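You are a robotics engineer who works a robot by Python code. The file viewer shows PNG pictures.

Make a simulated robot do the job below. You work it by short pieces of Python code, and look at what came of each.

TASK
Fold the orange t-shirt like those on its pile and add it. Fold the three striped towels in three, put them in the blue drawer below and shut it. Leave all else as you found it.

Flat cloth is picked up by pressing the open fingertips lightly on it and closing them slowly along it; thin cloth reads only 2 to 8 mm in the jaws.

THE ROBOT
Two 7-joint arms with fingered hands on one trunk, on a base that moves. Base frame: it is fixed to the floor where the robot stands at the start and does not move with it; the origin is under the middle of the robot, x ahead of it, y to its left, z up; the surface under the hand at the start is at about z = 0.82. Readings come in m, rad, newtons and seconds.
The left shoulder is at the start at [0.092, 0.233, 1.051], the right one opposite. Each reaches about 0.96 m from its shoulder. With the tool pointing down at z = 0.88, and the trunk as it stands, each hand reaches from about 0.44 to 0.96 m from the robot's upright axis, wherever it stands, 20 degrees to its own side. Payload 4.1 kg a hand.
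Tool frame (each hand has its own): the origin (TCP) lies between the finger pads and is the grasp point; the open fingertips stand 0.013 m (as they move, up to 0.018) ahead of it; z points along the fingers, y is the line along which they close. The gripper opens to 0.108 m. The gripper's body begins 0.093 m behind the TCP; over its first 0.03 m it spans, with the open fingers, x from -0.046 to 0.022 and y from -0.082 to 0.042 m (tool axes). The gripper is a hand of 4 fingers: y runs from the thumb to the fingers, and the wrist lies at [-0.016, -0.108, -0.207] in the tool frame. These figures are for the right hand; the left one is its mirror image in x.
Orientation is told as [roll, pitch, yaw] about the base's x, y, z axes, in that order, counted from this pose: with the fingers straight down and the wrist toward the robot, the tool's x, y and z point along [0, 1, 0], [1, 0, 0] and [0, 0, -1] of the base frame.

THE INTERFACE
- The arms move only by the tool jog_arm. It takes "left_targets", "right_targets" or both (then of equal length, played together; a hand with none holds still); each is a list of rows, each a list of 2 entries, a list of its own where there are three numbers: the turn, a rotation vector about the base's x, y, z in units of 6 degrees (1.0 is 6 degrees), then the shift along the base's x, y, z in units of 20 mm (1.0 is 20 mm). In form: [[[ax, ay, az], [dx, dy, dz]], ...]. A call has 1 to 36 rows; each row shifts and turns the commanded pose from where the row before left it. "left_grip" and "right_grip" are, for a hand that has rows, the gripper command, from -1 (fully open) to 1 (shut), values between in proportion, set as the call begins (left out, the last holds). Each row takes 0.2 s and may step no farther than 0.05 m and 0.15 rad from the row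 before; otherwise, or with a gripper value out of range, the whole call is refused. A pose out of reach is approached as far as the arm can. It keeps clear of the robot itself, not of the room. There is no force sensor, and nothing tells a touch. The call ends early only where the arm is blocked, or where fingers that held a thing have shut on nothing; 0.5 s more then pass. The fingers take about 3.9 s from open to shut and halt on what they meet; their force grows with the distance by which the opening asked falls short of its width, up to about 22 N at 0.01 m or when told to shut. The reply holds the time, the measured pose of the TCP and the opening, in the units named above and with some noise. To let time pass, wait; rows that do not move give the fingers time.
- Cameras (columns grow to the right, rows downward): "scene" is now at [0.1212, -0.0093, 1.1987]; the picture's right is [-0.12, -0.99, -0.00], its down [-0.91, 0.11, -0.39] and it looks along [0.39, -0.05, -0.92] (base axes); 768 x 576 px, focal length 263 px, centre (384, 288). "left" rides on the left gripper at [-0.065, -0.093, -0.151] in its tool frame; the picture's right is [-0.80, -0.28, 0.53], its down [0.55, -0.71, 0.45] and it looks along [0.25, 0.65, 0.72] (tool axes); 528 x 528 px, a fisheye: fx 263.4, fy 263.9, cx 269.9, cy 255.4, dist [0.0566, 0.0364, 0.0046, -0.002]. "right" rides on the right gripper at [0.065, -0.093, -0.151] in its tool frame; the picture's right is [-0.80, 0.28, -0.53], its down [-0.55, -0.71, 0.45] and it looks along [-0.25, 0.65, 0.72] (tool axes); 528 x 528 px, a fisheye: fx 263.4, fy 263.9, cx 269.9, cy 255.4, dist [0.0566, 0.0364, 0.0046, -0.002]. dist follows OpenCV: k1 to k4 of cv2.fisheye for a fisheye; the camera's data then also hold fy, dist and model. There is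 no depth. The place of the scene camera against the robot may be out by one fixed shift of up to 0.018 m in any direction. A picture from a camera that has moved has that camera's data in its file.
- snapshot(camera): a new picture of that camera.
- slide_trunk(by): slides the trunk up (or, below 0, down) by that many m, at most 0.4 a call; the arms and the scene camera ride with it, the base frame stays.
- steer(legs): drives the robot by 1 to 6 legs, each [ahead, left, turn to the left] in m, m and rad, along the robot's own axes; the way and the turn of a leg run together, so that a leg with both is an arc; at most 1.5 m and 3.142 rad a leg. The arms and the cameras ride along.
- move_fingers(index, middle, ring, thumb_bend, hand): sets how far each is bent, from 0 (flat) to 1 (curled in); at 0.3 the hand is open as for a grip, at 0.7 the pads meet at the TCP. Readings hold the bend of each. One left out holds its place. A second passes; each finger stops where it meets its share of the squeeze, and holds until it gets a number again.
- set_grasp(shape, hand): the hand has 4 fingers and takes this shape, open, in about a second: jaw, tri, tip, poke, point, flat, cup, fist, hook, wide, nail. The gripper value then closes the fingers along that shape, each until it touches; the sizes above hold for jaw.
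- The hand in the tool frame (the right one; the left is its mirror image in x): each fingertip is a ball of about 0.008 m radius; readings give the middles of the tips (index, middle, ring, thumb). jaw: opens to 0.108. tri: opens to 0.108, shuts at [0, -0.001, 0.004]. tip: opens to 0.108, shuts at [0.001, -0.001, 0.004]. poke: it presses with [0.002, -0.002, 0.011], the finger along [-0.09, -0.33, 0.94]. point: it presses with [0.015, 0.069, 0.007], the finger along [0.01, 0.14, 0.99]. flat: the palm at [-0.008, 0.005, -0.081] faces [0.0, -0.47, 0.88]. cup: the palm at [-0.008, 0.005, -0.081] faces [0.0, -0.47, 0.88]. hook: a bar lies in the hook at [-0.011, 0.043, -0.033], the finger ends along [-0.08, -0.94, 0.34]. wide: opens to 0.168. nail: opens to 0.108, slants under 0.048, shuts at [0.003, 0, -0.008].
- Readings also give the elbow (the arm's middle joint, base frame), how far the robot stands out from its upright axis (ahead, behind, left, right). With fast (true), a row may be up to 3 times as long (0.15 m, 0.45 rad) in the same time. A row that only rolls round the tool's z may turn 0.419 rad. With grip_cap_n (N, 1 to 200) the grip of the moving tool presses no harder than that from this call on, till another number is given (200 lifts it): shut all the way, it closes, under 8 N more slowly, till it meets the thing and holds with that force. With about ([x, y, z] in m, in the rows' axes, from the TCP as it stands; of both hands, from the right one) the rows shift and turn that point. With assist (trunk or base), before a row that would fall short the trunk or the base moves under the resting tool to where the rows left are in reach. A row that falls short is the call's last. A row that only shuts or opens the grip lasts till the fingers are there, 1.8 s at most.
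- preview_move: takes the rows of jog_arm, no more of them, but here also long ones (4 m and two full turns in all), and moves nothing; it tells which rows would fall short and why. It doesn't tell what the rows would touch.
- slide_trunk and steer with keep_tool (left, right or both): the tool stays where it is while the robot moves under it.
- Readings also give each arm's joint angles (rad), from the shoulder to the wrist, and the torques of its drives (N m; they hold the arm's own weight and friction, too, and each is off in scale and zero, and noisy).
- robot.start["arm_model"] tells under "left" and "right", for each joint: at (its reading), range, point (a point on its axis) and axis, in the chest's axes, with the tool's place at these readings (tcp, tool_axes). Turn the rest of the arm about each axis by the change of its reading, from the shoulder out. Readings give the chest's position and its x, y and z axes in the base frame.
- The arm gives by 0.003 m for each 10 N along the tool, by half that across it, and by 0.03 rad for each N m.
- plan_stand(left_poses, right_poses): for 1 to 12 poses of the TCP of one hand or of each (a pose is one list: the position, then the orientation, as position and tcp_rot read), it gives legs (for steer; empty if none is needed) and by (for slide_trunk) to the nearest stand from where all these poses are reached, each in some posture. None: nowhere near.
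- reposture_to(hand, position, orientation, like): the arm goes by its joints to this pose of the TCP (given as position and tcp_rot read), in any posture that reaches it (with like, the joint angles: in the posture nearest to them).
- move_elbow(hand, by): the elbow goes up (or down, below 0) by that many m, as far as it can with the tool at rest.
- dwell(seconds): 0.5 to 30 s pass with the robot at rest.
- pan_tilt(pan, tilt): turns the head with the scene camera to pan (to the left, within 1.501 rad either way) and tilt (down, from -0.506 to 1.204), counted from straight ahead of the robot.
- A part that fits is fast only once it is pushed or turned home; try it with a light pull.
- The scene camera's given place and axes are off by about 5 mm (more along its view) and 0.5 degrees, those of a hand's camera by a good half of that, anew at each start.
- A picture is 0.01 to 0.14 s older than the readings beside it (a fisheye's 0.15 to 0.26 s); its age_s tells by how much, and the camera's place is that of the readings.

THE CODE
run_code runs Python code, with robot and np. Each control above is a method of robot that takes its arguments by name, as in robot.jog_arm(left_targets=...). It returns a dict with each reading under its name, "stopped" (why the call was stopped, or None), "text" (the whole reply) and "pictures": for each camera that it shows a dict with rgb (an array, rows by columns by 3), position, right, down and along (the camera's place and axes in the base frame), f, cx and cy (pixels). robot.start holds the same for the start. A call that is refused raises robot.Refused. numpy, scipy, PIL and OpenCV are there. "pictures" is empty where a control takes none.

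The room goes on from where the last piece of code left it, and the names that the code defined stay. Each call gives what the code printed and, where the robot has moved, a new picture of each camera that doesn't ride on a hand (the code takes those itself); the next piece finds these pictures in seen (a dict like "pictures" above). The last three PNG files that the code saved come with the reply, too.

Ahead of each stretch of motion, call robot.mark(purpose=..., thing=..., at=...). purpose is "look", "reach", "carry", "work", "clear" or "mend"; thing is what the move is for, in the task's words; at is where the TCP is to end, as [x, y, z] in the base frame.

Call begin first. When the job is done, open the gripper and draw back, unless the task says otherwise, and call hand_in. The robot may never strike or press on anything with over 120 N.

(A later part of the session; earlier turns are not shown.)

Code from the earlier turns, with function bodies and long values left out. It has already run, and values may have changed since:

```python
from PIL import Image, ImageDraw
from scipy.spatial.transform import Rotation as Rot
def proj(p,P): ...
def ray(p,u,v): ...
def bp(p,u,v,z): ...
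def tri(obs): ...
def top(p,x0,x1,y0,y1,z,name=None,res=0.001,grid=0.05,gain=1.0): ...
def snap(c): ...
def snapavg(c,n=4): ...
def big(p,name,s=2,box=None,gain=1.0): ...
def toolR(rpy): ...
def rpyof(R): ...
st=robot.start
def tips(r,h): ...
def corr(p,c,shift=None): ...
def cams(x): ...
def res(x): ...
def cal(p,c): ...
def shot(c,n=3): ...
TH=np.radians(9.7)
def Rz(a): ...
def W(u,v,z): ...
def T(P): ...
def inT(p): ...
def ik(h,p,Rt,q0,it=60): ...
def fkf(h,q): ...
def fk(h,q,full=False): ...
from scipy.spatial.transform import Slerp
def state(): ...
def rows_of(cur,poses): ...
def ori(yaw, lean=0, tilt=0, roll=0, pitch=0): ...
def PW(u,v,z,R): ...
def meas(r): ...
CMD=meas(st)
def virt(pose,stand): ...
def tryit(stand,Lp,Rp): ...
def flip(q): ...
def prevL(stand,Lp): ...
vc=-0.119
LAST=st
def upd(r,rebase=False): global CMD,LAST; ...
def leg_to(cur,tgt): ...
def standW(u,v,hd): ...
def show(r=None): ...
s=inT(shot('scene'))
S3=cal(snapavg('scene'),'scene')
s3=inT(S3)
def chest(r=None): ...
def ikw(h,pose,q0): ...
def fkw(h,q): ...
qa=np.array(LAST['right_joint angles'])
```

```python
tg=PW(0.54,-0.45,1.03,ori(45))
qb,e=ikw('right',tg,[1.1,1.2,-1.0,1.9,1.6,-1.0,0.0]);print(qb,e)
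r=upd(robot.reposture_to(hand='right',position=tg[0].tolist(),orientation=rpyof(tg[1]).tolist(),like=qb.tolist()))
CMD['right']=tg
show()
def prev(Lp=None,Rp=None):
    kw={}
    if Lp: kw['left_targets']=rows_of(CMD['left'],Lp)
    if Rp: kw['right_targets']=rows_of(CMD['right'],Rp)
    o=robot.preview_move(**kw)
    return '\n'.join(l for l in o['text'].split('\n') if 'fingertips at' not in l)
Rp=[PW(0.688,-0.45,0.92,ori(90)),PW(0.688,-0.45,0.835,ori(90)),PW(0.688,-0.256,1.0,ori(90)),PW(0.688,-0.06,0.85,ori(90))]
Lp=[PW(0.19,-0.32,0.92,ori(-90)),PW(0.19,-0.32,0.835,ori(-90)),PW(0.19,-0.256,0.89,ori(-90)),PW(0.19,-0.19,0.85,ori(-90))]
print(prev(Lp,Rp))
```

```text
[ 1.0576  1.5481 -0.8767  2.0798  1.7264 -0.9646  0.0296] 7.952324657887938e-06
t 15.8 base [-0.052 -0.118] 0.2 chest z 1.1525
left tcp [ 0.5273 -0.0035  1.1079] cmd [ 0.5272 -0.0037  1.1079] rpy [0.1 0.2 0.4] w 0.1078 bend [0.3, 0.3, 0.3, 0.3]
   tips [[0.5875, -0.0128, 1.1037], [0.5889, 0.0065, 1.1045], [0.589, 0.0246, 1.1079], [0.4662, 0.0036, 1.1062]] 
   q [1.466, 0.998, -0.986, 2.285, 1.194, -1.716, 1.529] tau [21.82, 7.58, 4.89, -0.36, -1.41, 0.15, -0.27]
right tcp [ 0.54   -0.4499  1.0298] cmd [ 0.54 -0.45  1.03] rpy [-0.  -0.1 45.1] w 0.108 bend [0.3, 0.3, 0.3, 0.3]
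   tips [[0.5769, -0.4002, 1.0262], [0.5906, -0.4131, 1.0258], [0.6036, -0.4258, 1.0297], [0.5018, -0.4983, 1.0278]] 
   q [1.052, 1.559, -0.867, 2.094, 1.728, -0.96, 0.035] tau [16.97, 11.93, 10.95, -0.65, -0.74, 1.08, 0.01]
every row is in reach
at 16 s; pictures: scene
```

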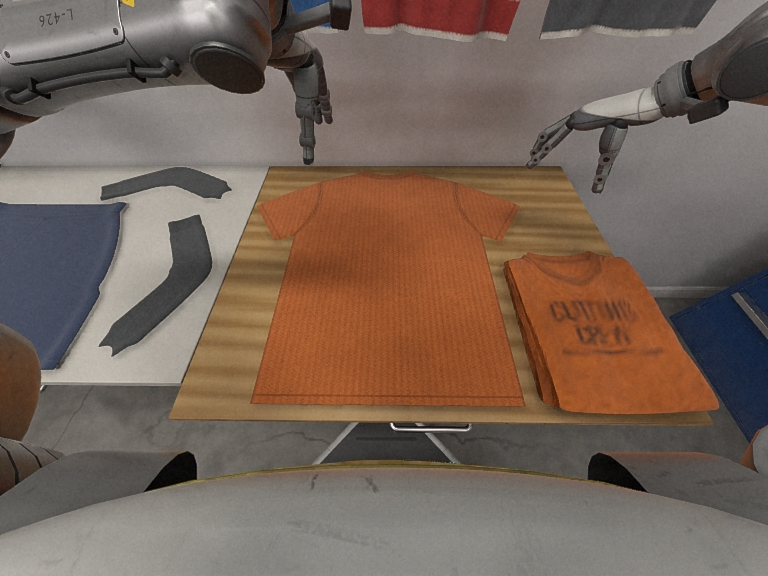

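```python
def gw(w): return float(np.clip(1-2*w/0.108,-1,1))
def interp(cur,wps,n,ease=True):
    # wps: list of poses; n rows spread by arc length (turns count too)
    ps=[cur]+list(wps)
    d=[max(np.linalg.norm(b[0]-a[0]),0.33*np.linalg.norm(Rot.from_matrix(b[1]@a[1].T).as_rotvec()),1e-6) for a,b in zip(ps,ps[1:])]
    s=np.r_[0,np.cumsum(d)]; t=np.arange(1,n+1)/n
    if ease: t=0.6*t+0.4*(3*t**2-2*t**3)
    t=np.clip(t*s[-1],0,s[-1])
    Pp=np.stack([np.interp(t,s,[p[0][k] for p in ps]) for k in range(3)],1)
    Rr=Slerp(s,Rot.from_matrix([p[1] for p in ps]))(t).as_matrix()
    return list(zip(Pp,Rr))
def plen(cur,wps):
    ps=[cur]+list(wps)
    return sum(max(np.linalg.norm(b[0]-a[0]),0.33*np.linalg.norm(Rot.from_matrix(b[1]@a[1].T).as_rotvec())) for a,b in zip(ps,ps[1:]))
def play(L=None,R=None,lg=None,rg=None,**kw):
    # L,R: one pose per row
    if L: kw['left_targets']=rows_of(CMD['left'],L)
    if R: kw['right_targets']=rows_of(CMD['right'],R)
    if lg is not None: kw['left_grip']=lg
    if rg is not None: kw['right_grip']=rg
    r=upd(robot.jog_arm(**kw)); m=meas(r)
    for h,X in(('left',L),('right',R)):
        if X:
            CMD[h]=X[-1]
            e=np.linalg.norm(m[h][0]-X[-1][0]); ea=np.linalg.norm(Rot.from_matrix(m[h][1]@X[-1][1].T).as_rotvec())
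            if e>0.004 or ea>0.04: print('OFF',h,T(m[h][0])-T(X[-1][0]),round(ea,3))
            if r.get('stopped') or 'short' in r['text']: print([l for l in r['text'].split('\n') if 'short' in l or 'stop' in l or 'row' in l]); CMD[h]=m[h]
    return r
def move(L=None,R=None,lg=None,rg=None,step=0.036,nmin=1,check=True,**kw):
    ln=max(plen(CMD['left'],L) if L else 0,plen(CMD['right'],R) if R else 0)
    n=max(nmin,int(np.ceil(ln/step)))
    Lr=interp(CMD['left'],L,n) if L else None; Rr=interp(CMD['right'],R,n) if R else None
    if check:
        o=prev(Lr[:36] if L else None,Rr[:36] if R else None)
        if 'every row is in reach' not in o: raise RuntimeError(o)
    for i in range(0,n,36):
        r=play(Lr[i:i+36] if L else None,Rr[i:i+36] if R else None,lg,rg,**kw)
        if r.get('stopped'): break
    return r
def hands(name='h.png',s=1.5,gain=1.15,box=None):
    global HL,HR
    HL=shot('left');HR=shot('right')
    ims=[Image.fromarray(np.clip(p['rgb']*gain,0,255).astype(np.uint8)) for p in(HL,HR)]
    if box: ims=[im.crop(box) for im in ims]
    w,h=ims[0].size
    I=Image.new('RGB',(2*w,h));I.paste(ims[0],(0,0));I.paste(ims[1],(w,0));I.resize((int(2*w*s),int(h*s)),Image.LANCZOS).save(name)
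robot.mark(purpose='reach',thing='orange t-shirt',at=W(0.69,-0.454,0.853).tolist())
move(L=[PW(0.25,-0.29,0.93,ori(-80)),PW(0.192,-0.33,0.875,ori(-90)),PW(0.192,-0.33,0.853,ori(-90))],R=[PW(0.67,-0.454,0.92,ori(85)),PW(0.69,-0.454,0.875,ori(90)),PW(0.69,-0.454,0.853,ori(90))],lg=gw(0.04),rg=gw(0.04))
show();hands()
top(inT(HL),0.1,0.35,-0.45,-0.2,0.823,'t1.png',res=0.0004,grid=0.02);top(inT(HR),0.55,0.8,-0.55,-0.3,0.823,'t2.png',res=0.0004,grid=0.02)
```

```text
t 20.2 base [-0.052 -0.118] 0.2 chest z 1.1527
left tcp [ 0.1906 -0.329   0.8536] cmd [ 0.192 -0.33   0.853] rpy [  0.1   0.2 -90.2] w 0.0408 bend [0.55, 0.55, 0.55, 0.55]
   tips [[0.1825, -0.3569, 0.8495], [0.2002, -0.3569, 0.8501], [0.2178, -0.3578, 0.8538], [0.1929, -0.3004, 0.8502]] 
   q [0.998, 0.077, -1.445, 2.314, 0.628, -1.421, 0.693] tau [15.6, -5.3, 4.04, 4.41, -1.11, 0.94, -0.24]
right tcp [ 0.6892 -0.4547  0.8534] cmd [ 0.69  -0.454  0.853] rpy [ 0.1  0.  90. ] w 0.0408 bend [0.55, 0.55, 0.55, 0.55]
   tips [[0.6812, -0.4274, 0.8492], [0.6999, -0.4272, 0.8496], [0.7159, -0.4269, 0.8531], [0.6913, -0.4826, 0.8501]] 
   q [1.136, 0.84, -0.873, 0.909, 1.916, -1.463, -1.356] tau [29.43, 11.27, 8.0, 3.42, 0.09, 0.29, 0.05]
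at 20 s; pictures: scene, h.png, t1.png, t2.png
```

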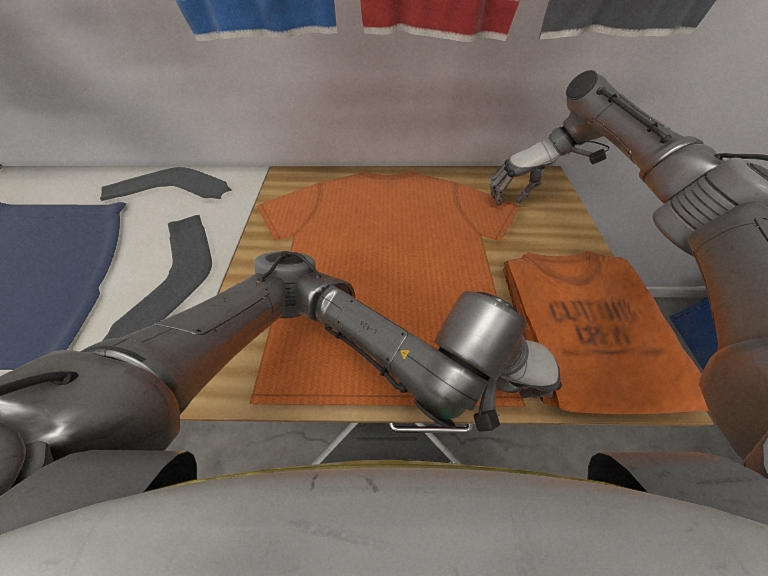

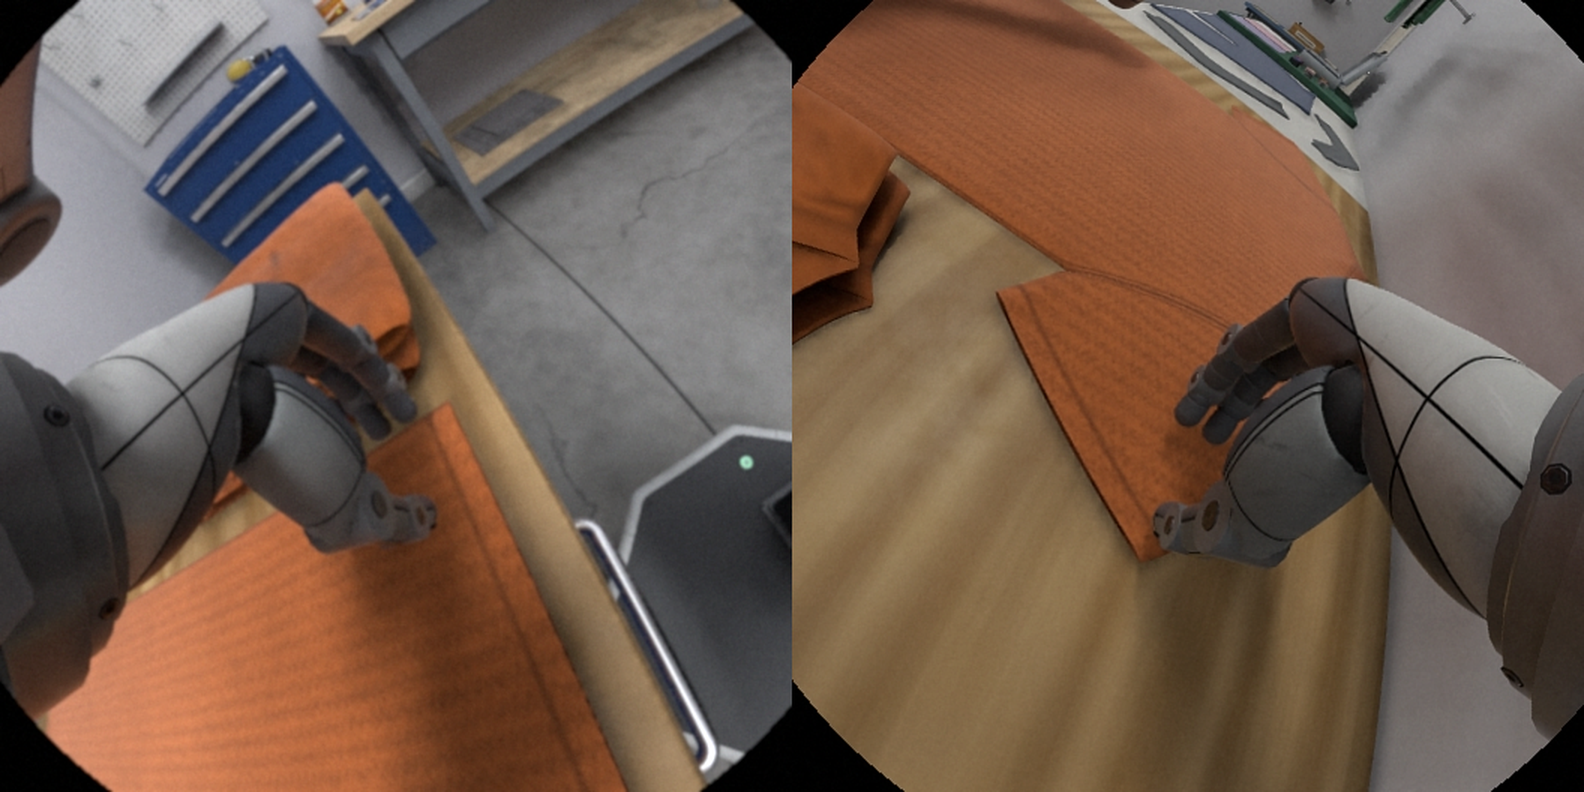

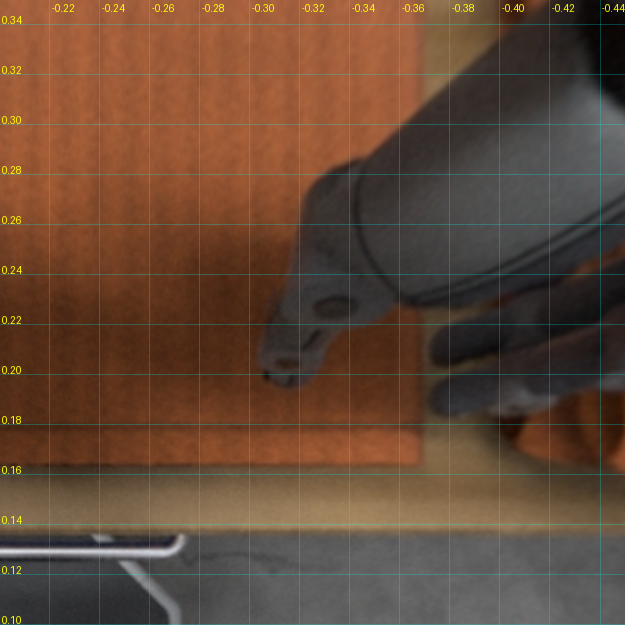

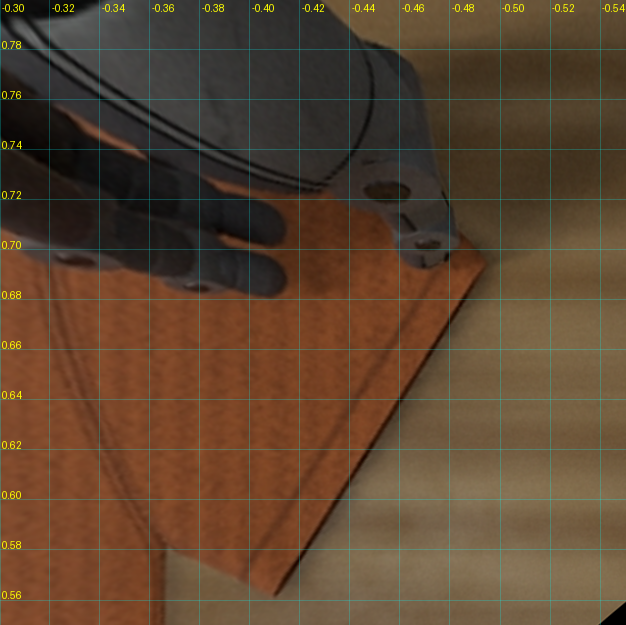

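```python
def brief(r=None):
    r=r or LAST
    for h in('left','right'):
        print(h,'tcp',T(r[h+'_position']),'cmd',T(CMD[h][0]),'w',r[h+'_width'],'tipz',tips(r,h)[:,2],'tool',np.array(r[h+'_fingertips'])[[0,1,3],1:].ravel(),'tau',r[h+'_joint torques'])
move(L=[PW(0.19,-0.33,0.836,ori(-90))],R=[PW(0.688,-0.452,0.836,ori(90))],nmin=3);brief()
move(L=[PW(0.19,-0.33,0.832,ori(-90))],R=[PW(0.688,-0.452,0.832,ori(90))],nmin=2);brief()
hands(box=(130,180,400,450),s=2.8)
```

```text
left tcp [ 0.1891 -0.329   0.8372] cmd [ 0.19  -0.33   0.836] w 0.0408 tipz [0.8331 0.8337 0.8374 0.8338] tool [ 0.0279  0.004   0.0279  0.0034 -0.0286  0.0035] tau [15.66, -5.81, 5.11, 5.3, -1.19, 0.85, -0.31]
right tcp [ 0.6882 -0.452   0.8357] cmd [ 0.688 -0.452  0.836] w 0.0408 tipz [0.8316 0.8319 0.8355 0.8323] tool [ 0.0273  0.0042  0.0275  0.0038 -0.0279  0.0033] tau [29.26, 11.76, 7.55, 2.85, -0.04, 0.46, 0.02]
left tcp [ 0.1886 -0.3287  0.8341] cmd [ 0.19  -0.33   0.832] w 0.0408 tipz [0.83   0.8306 0.8343 0.8307] tool [ 0.0279  0.004   0.0279  0.0034 -0.0286  0.0035] tau [14.77, -4.12, 3.89, 4.66, -0.94, 0.84, -0.25]
right tcp [ 0.6879 -0.452   0.8346] cmd [ 0.688 -0.452  0.832] w 0.0408 tipz [0.8305 0.8311 0.8345 0.8312] tool [ 0.0273  0.0042  0.0266  0.0036 -0.0279  0.0033] tau [25.5, 10.37, 6.13, 2.83, -0.18, 0.18, -0.04]
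at 23 s; pictures: scene, h.png
```

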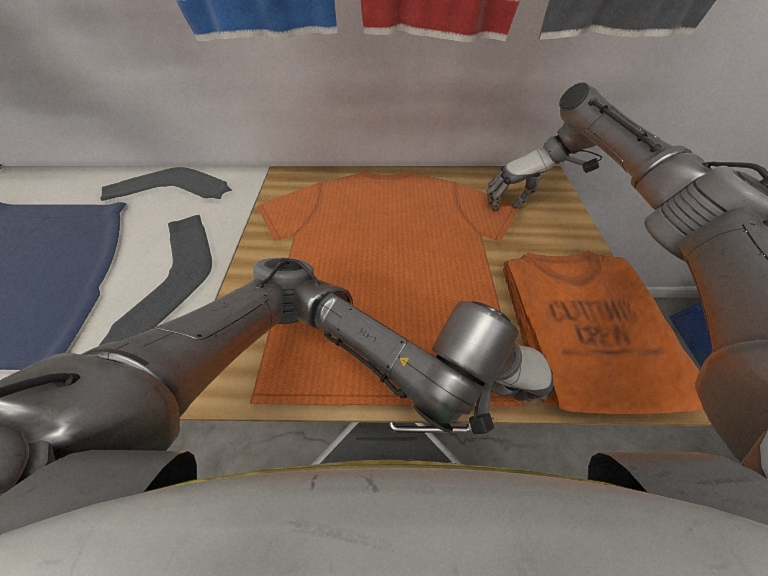

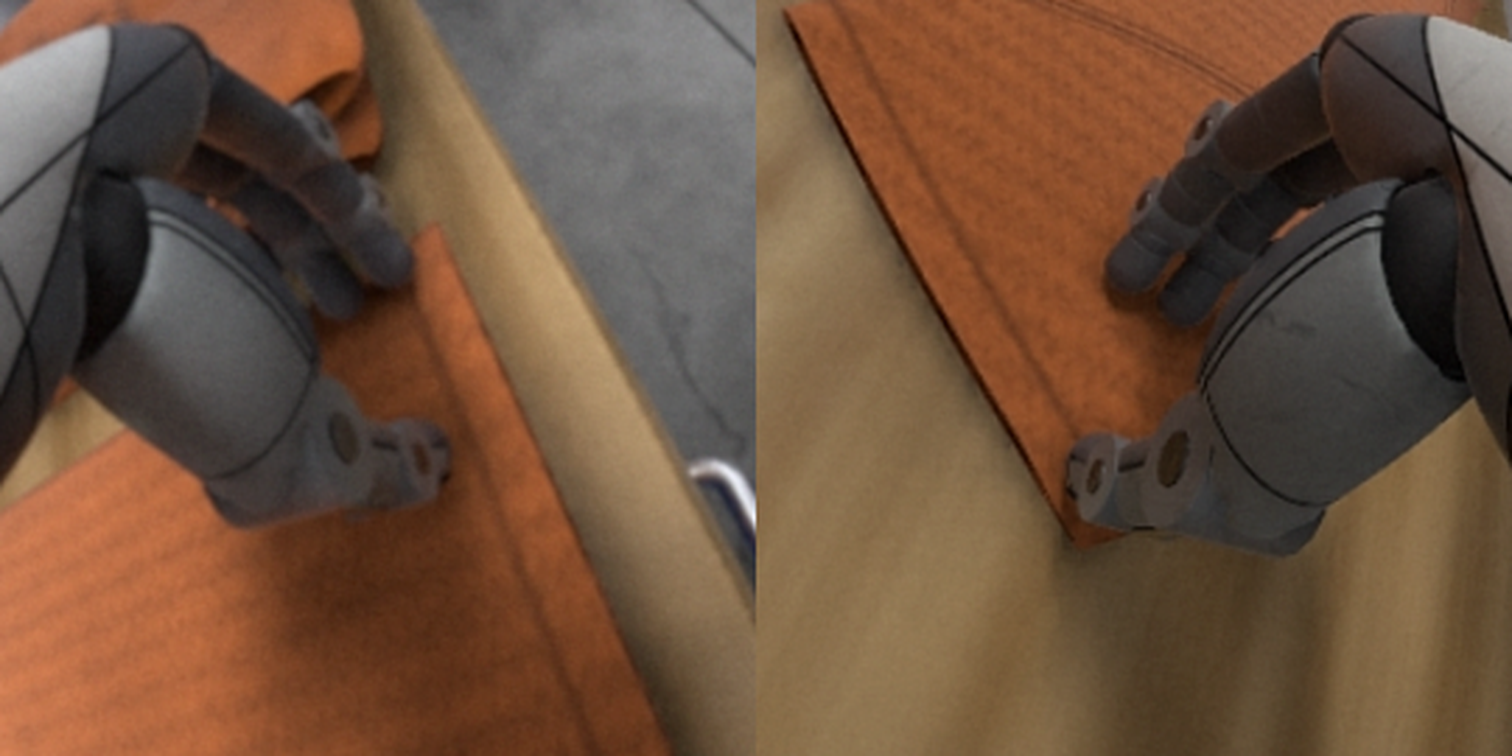

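```python
robot.mark(purpose='work',thing='orange t-shirt',at=W(0.688,-0.434,0.832).tolist())
n=8
L=[PW(0.19,-0.33+0.018*min(1,(i+1)/6),0.831,ori(-90)) for i in range(n)]
R=[PW(0.688,-0.452+0.018*min(1,(i+1)/6),0.832,ori(90)) for i in range(n)]
play(L,R,lg=1,rg=1);brief()
hands(box=(130,180,400,450),s=2.8)
```

```text
OFF left [-0.0011  0.001   0.0039] 0.005
OFF right [0.0007 0.0008 0.004 ] 0.002
left tcp [ 0.1889 -0.311   0.8349] cmd [ 0.19  -0.312  0.831] w 0.0 tipz [0.83   0.8297 0.8332 0.8296] tool [ 0.0041  0.0049  0.0045  0.0052 -0.012   0.0053] tau [13.85, -3.17, 1.92, 3.73, -0.06, -0.25, -0.21]
right tcp [ 0.6887 -0.4332  0.836 ] cmd [ 0.688 -0.434  0.832] w 0.0 tipz [0.8309 0.8308 0.8351 0.8323] tool [ 0.005   0.0051  0.002   0.0052 -0.0124  0.0037] tau [23.72, 10.79, 5.49, 2.7, -0.55, 0.3, 0.0]
at 26 s; pictures: scene, h.png
```

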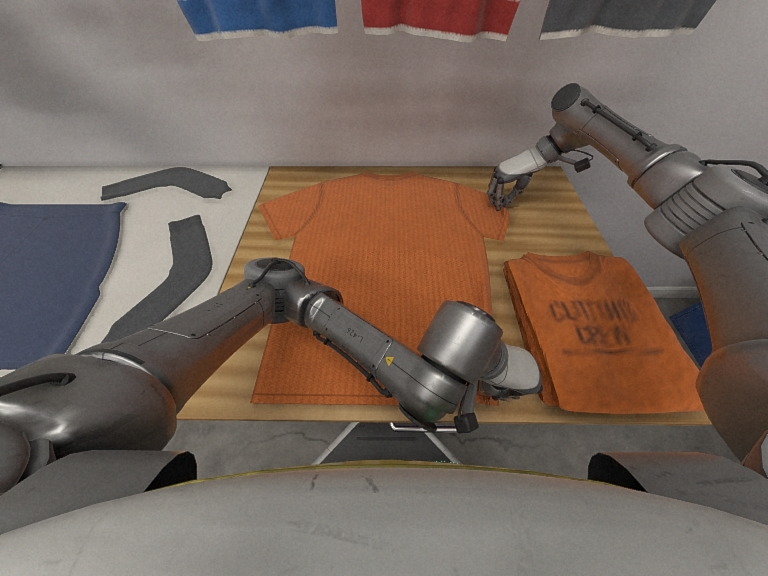

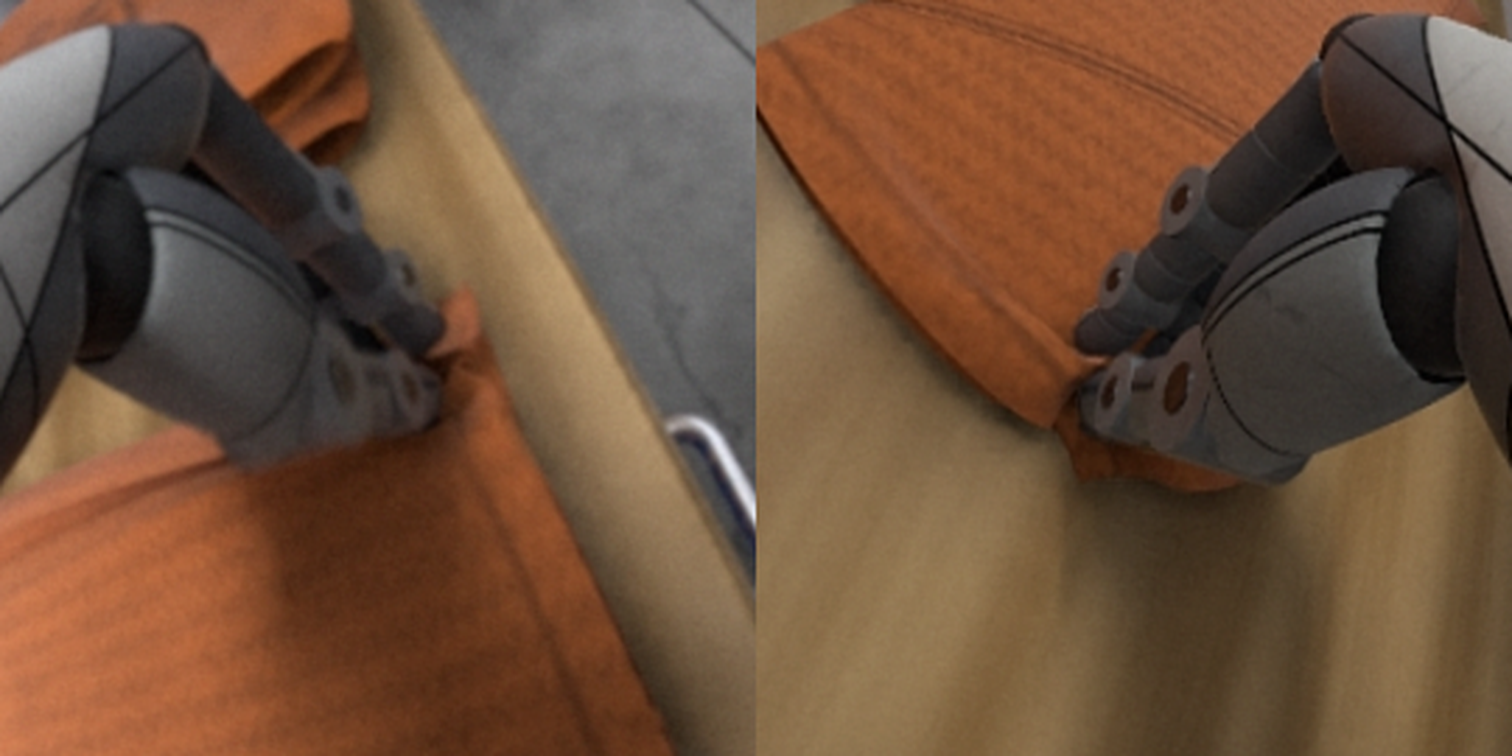

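```python
def arc(u,vf,r0,r1,h,angs,Rfun,z0=0.836,z1=0.845):
    # r0: signed start offset from fold line, r1: signed end offset
    out=[]
    for a in angs:
        c=np.cos(np.radians(a)); s_=np.sin(np.radians(a)); f=a/180
        v=vf+(r0*c if c>0 else -r1*c)
        out.append(PW(u,v,z0+(z1-z0)*f+h*s_,Rfun(a)))
    return out
vf=-0.256
aR=lambda A:arc(0.688,vf,-0.178,0.185,0.145,A,lambda a:ori(90))
aL=lambda A:arc(0.19,vf,-0.056,0.065,0.045,A,lambda a:ori(-90))
robot.mark(purpose='work',thing='orange t-shirt',at=aR([180])[0][0].tolist())
A=[5,12,20,30,40,50,60,68]
play(aL(A),aR(A));brief()
hands()
```

```text
left tcp [ 0.1892 -0.2758  0.8822] cmd [ 0.19   -0.277   0.8811] w 0.0 tipz [0.8769 0.8772 0.8818 0.8779] tool [ 0.0033  0.0053 -0.0004  0.005  -0.009   0.0043] tau [15.25, -3.63, 3.88, 4.47, -1.1, 0.9, -0.15]
right tcp [ 0.6881 -0.3218  0.9736] cmd [ 0.688  -0.3227  0.9738] w 0.0 tipz [0.9693 0.9685 0.9728 0.9692] tool [ 0.0025  0.0043  0.0033  0.0051 -0.0095  0.0044] tau [30.2, 9.21, 9.4, 2.98, -0.18, 0.6, -0.06]
at 29 s; pictures: scene, h.png
```

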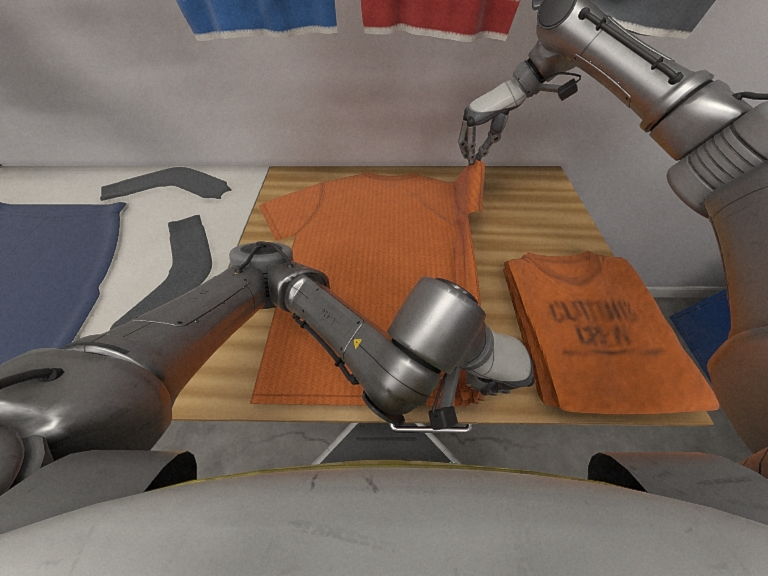

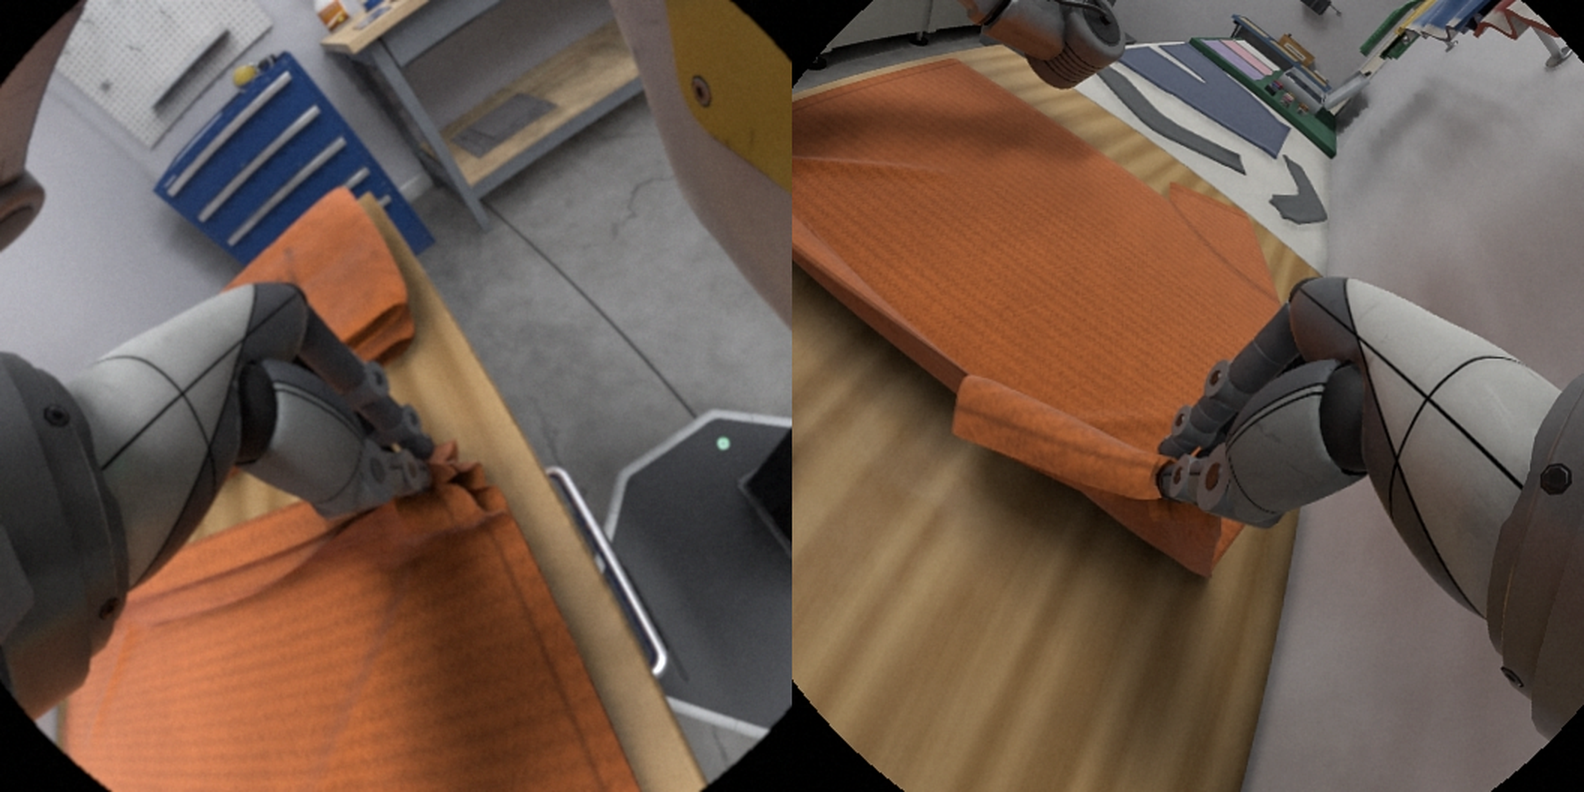

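```python
s=shot('scene');big(s,'a.png',s=4,box=(330,120,560,430),gain=1.2)
big(HL,'b.png',s=4,box=(30,230,400,500),gain=1.4);big(HR,'c.png',s=4,box=(0,150,370,420),gain=1.4)
```

```text
at 31 s; pictures: a.png, b.png, c.png
```

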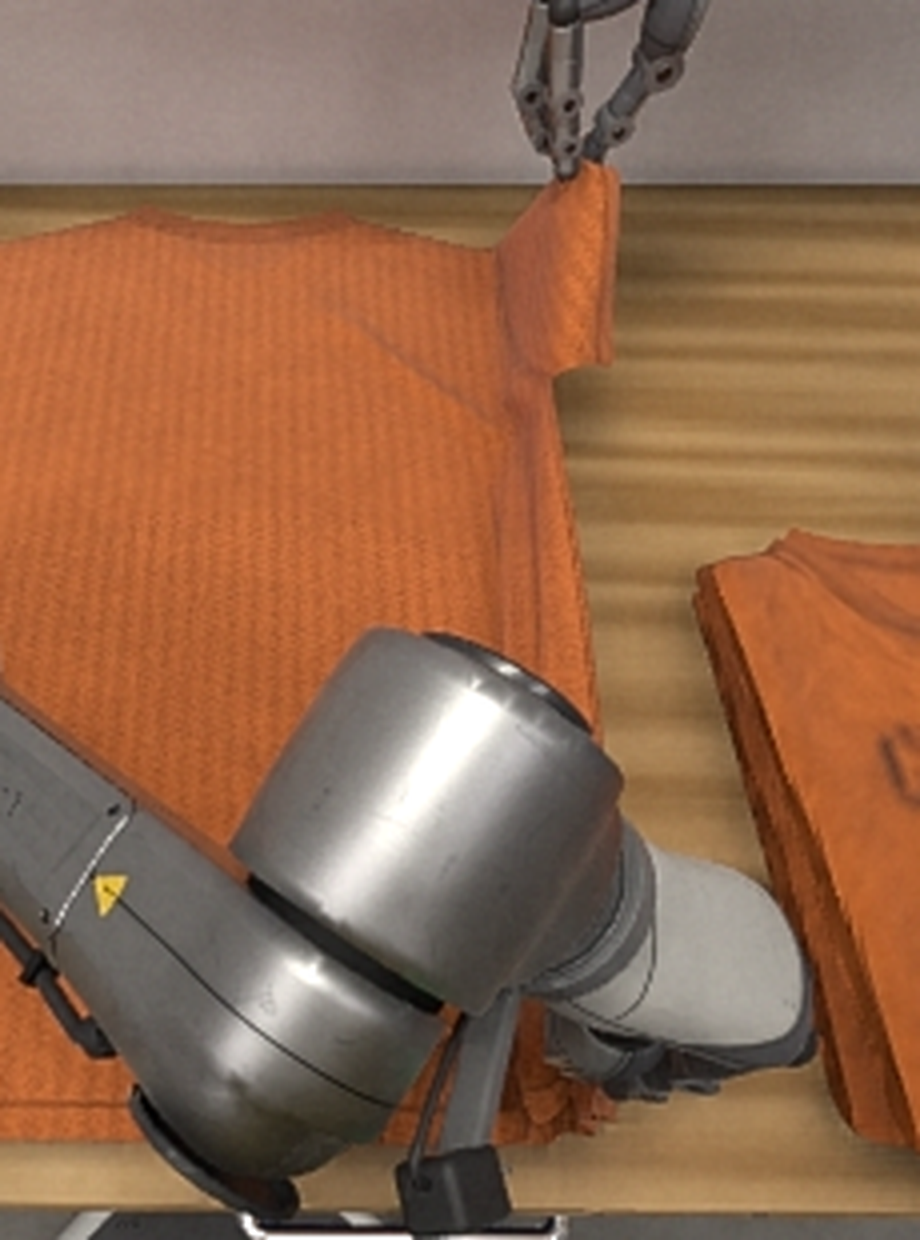

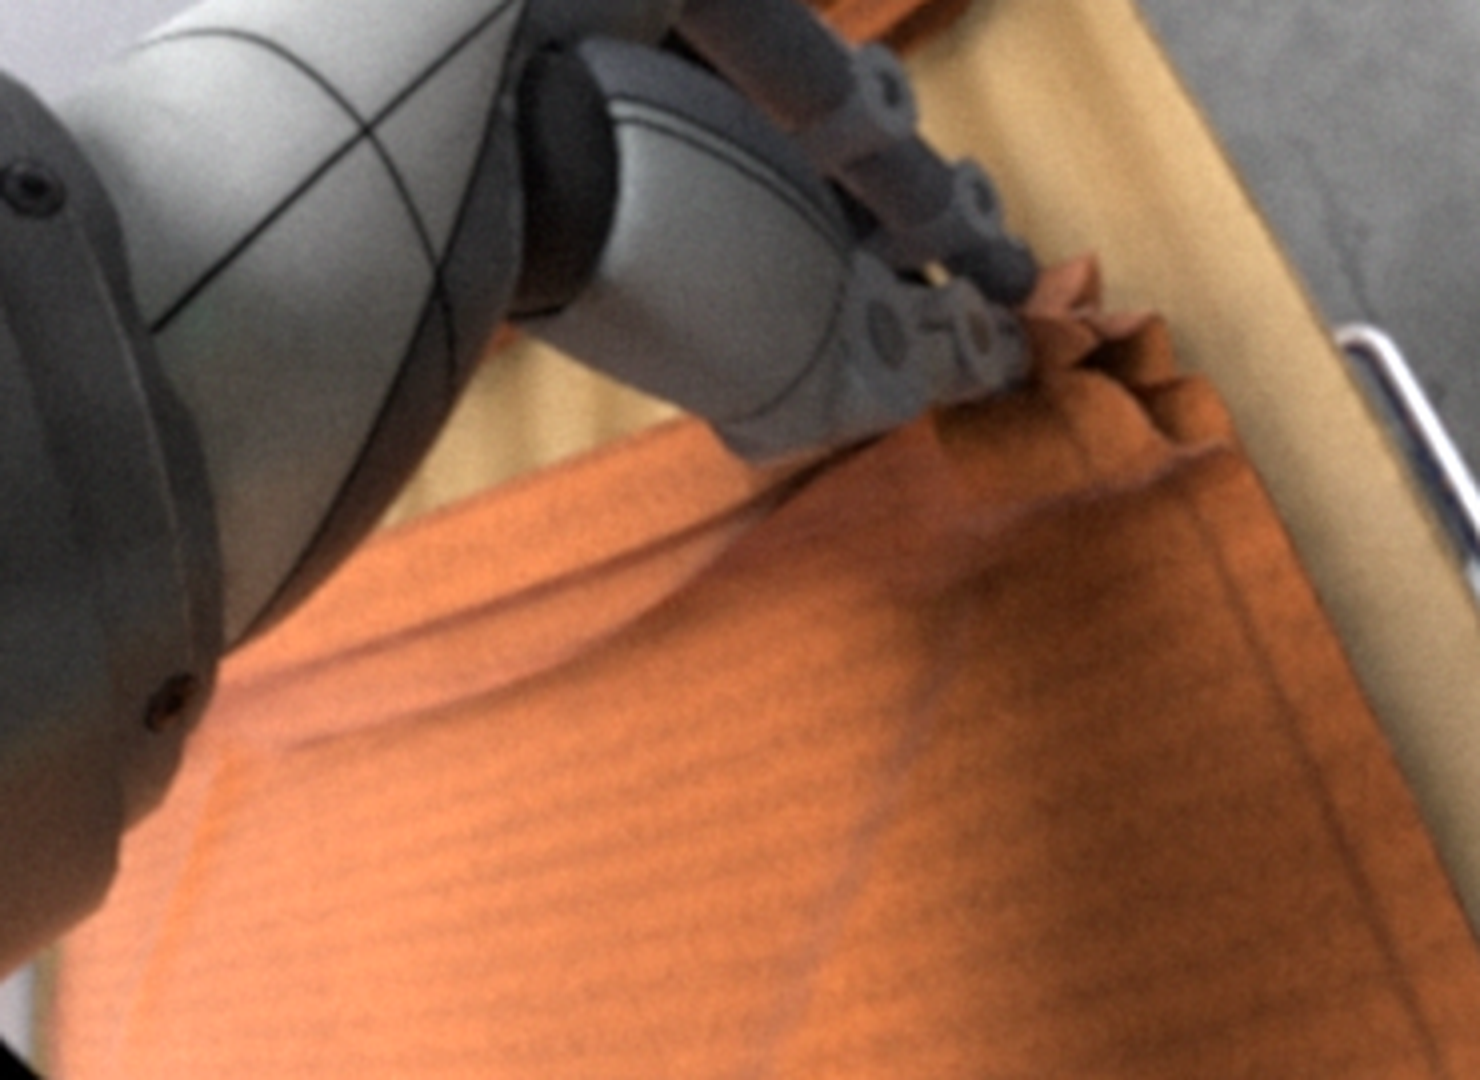

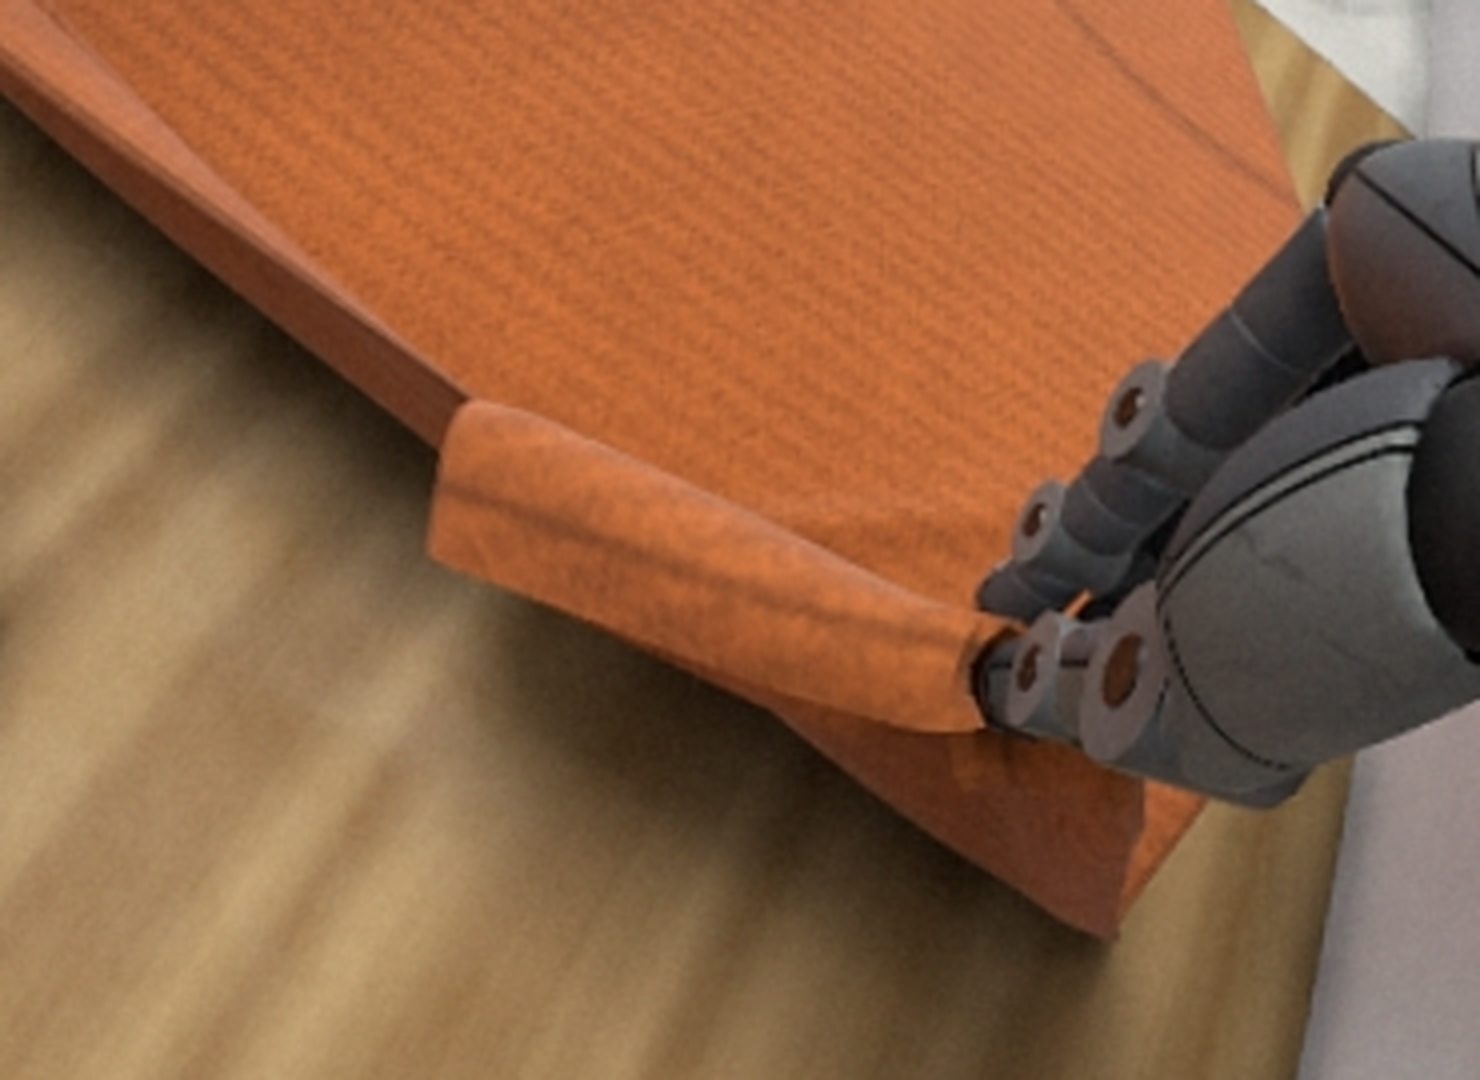

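```python
aR=lambda A:arc(0.688,vf,-0.178,0.195,0.16,A,lambda a:ori(90,roll=-25*np.clip((a-68)/90,0,1)))
aL=lambda A:arc(0.188,vf,-0.056,0.08,0.062,A,lambda a:ori(-90,roll=-25*np.clip((a-68)/90,0,1)))
A=[77,89,101,113,125,137,147,155]
print(prev(aL(A+[180]),aR(A+[180])))
play(aL(A),aR(A));brief()
hands()
s=shot('scene');big(s,'a.png',s=3,box=(230,120,560,430),gain=1.2)
```

```text
every row is in reach
left tcp [ 0.1871 -0.182   0.871 ] cmd [ 0.188  -0.1835  0.87  ] w 0.0 tipz [0.8683 0.8677 0.8707 0.8655] tool [ 0.0037  0.0047  0.0007  0.0039 -0.0059  0.0034] tau [18.76, 6.26, 2.15, 5.4, -0.78, -0.47, -0.08]
right tcp [ 0.6886 -0.0788  0.9112] cmd [ 0.688  -0.0793  0.9114] w 0.0 tipz [0.9063 0.9052 0.9102 0.9115] tool [ 0.0025  0.0043  0.0033  0.0051 -0.0093  0.0038] tau [31.04, 8.76, 7.11, 1.34, -0.66, 0.49, 0.01]
at 36 s; pictures: scene, h.png, a.png
```

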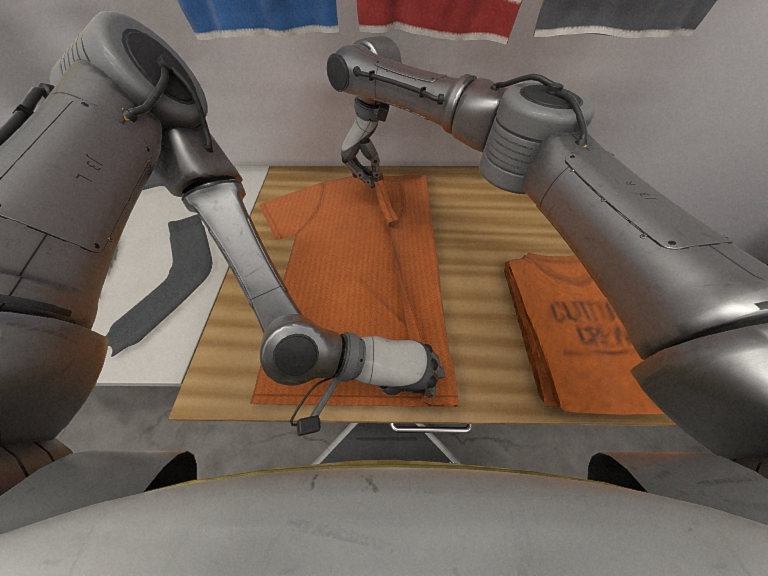

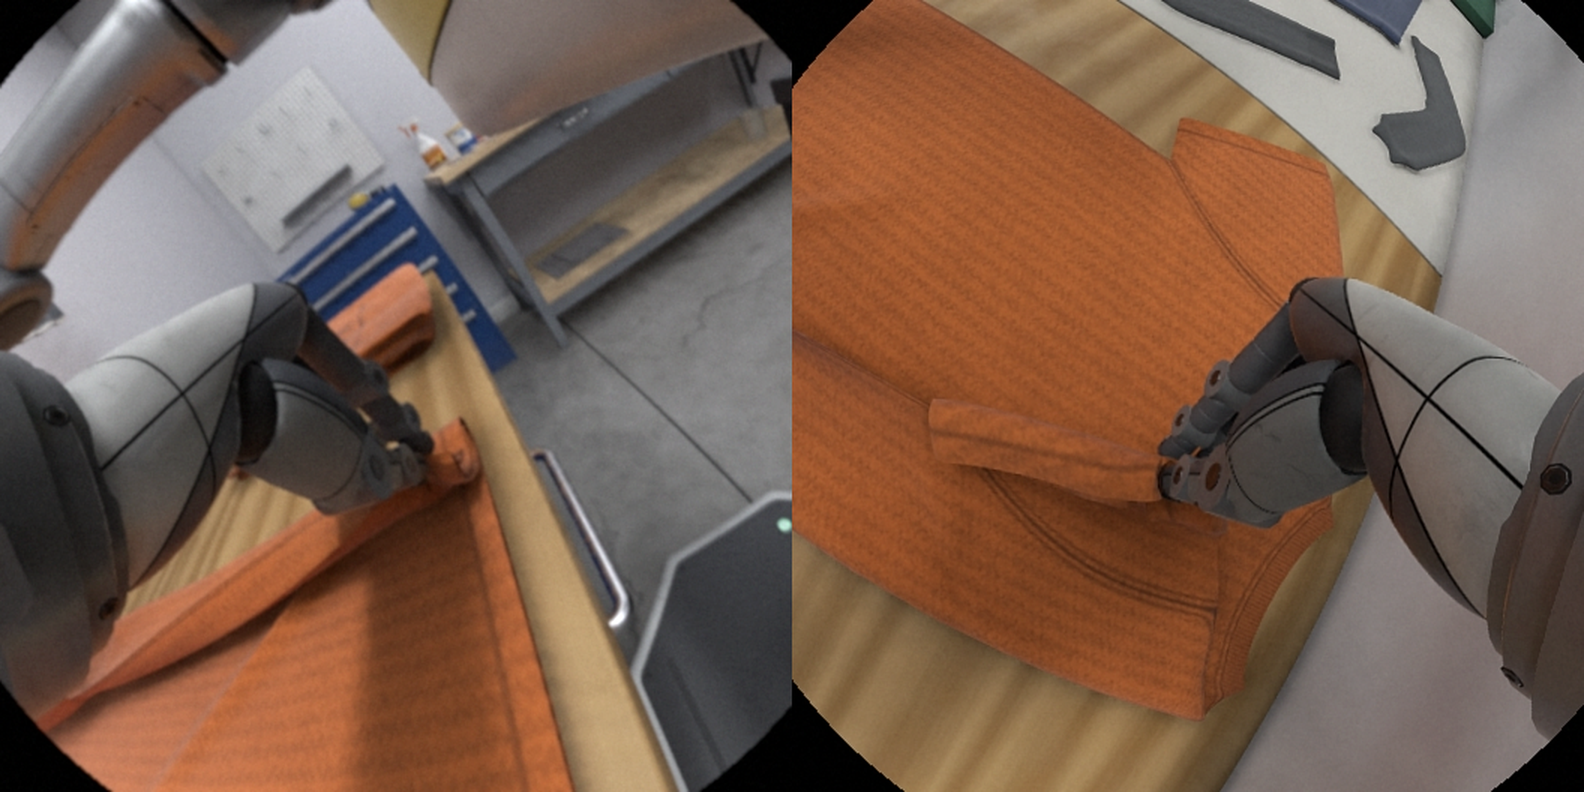

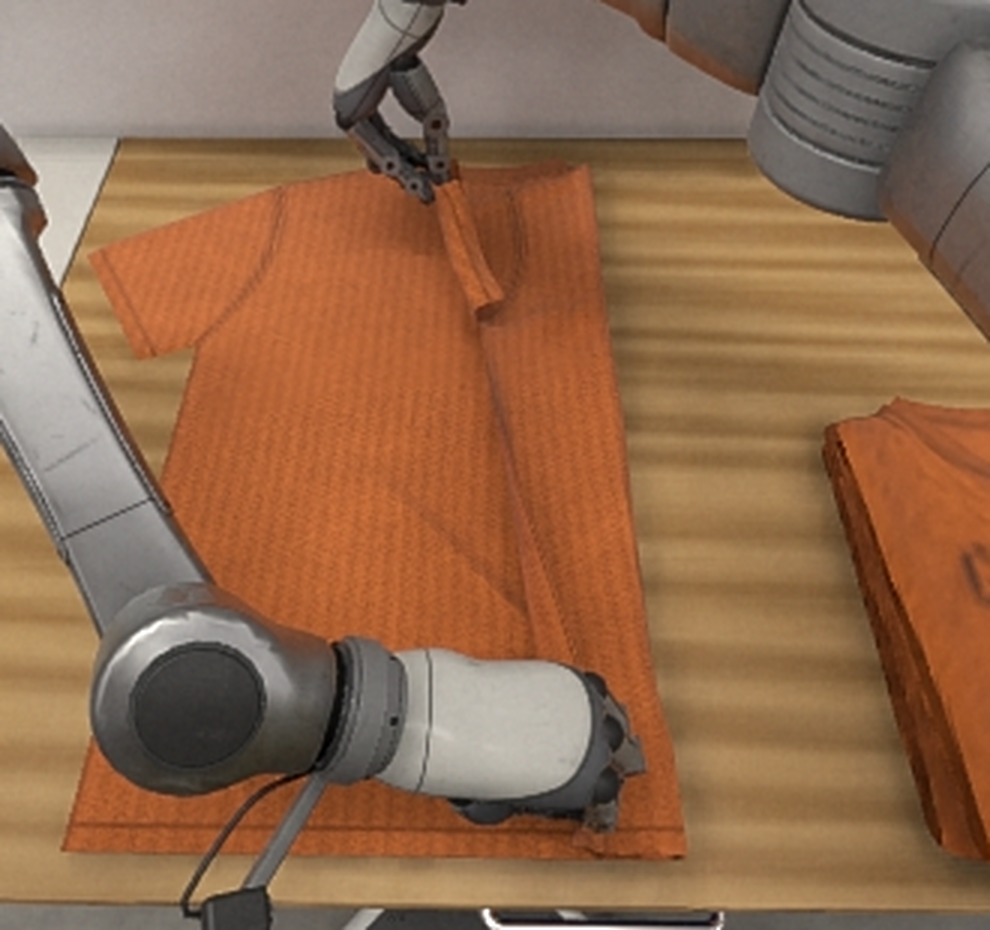

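```python
top(inT(s),0.1,0.95,-0.45,0.35,0.825,'t1.png',res=0.0008,gain=1.2)
big(HL,'b.png',s=4,box=(30,230,400,500),gain=1.4)
top(inT(HR),0.45,0.95,-0.35,0.15,0.825,'t2.png',res=0.0007,gain=1.3)
```

```text
at 36 s; pictures: t1.png, b.png, t2.png
```

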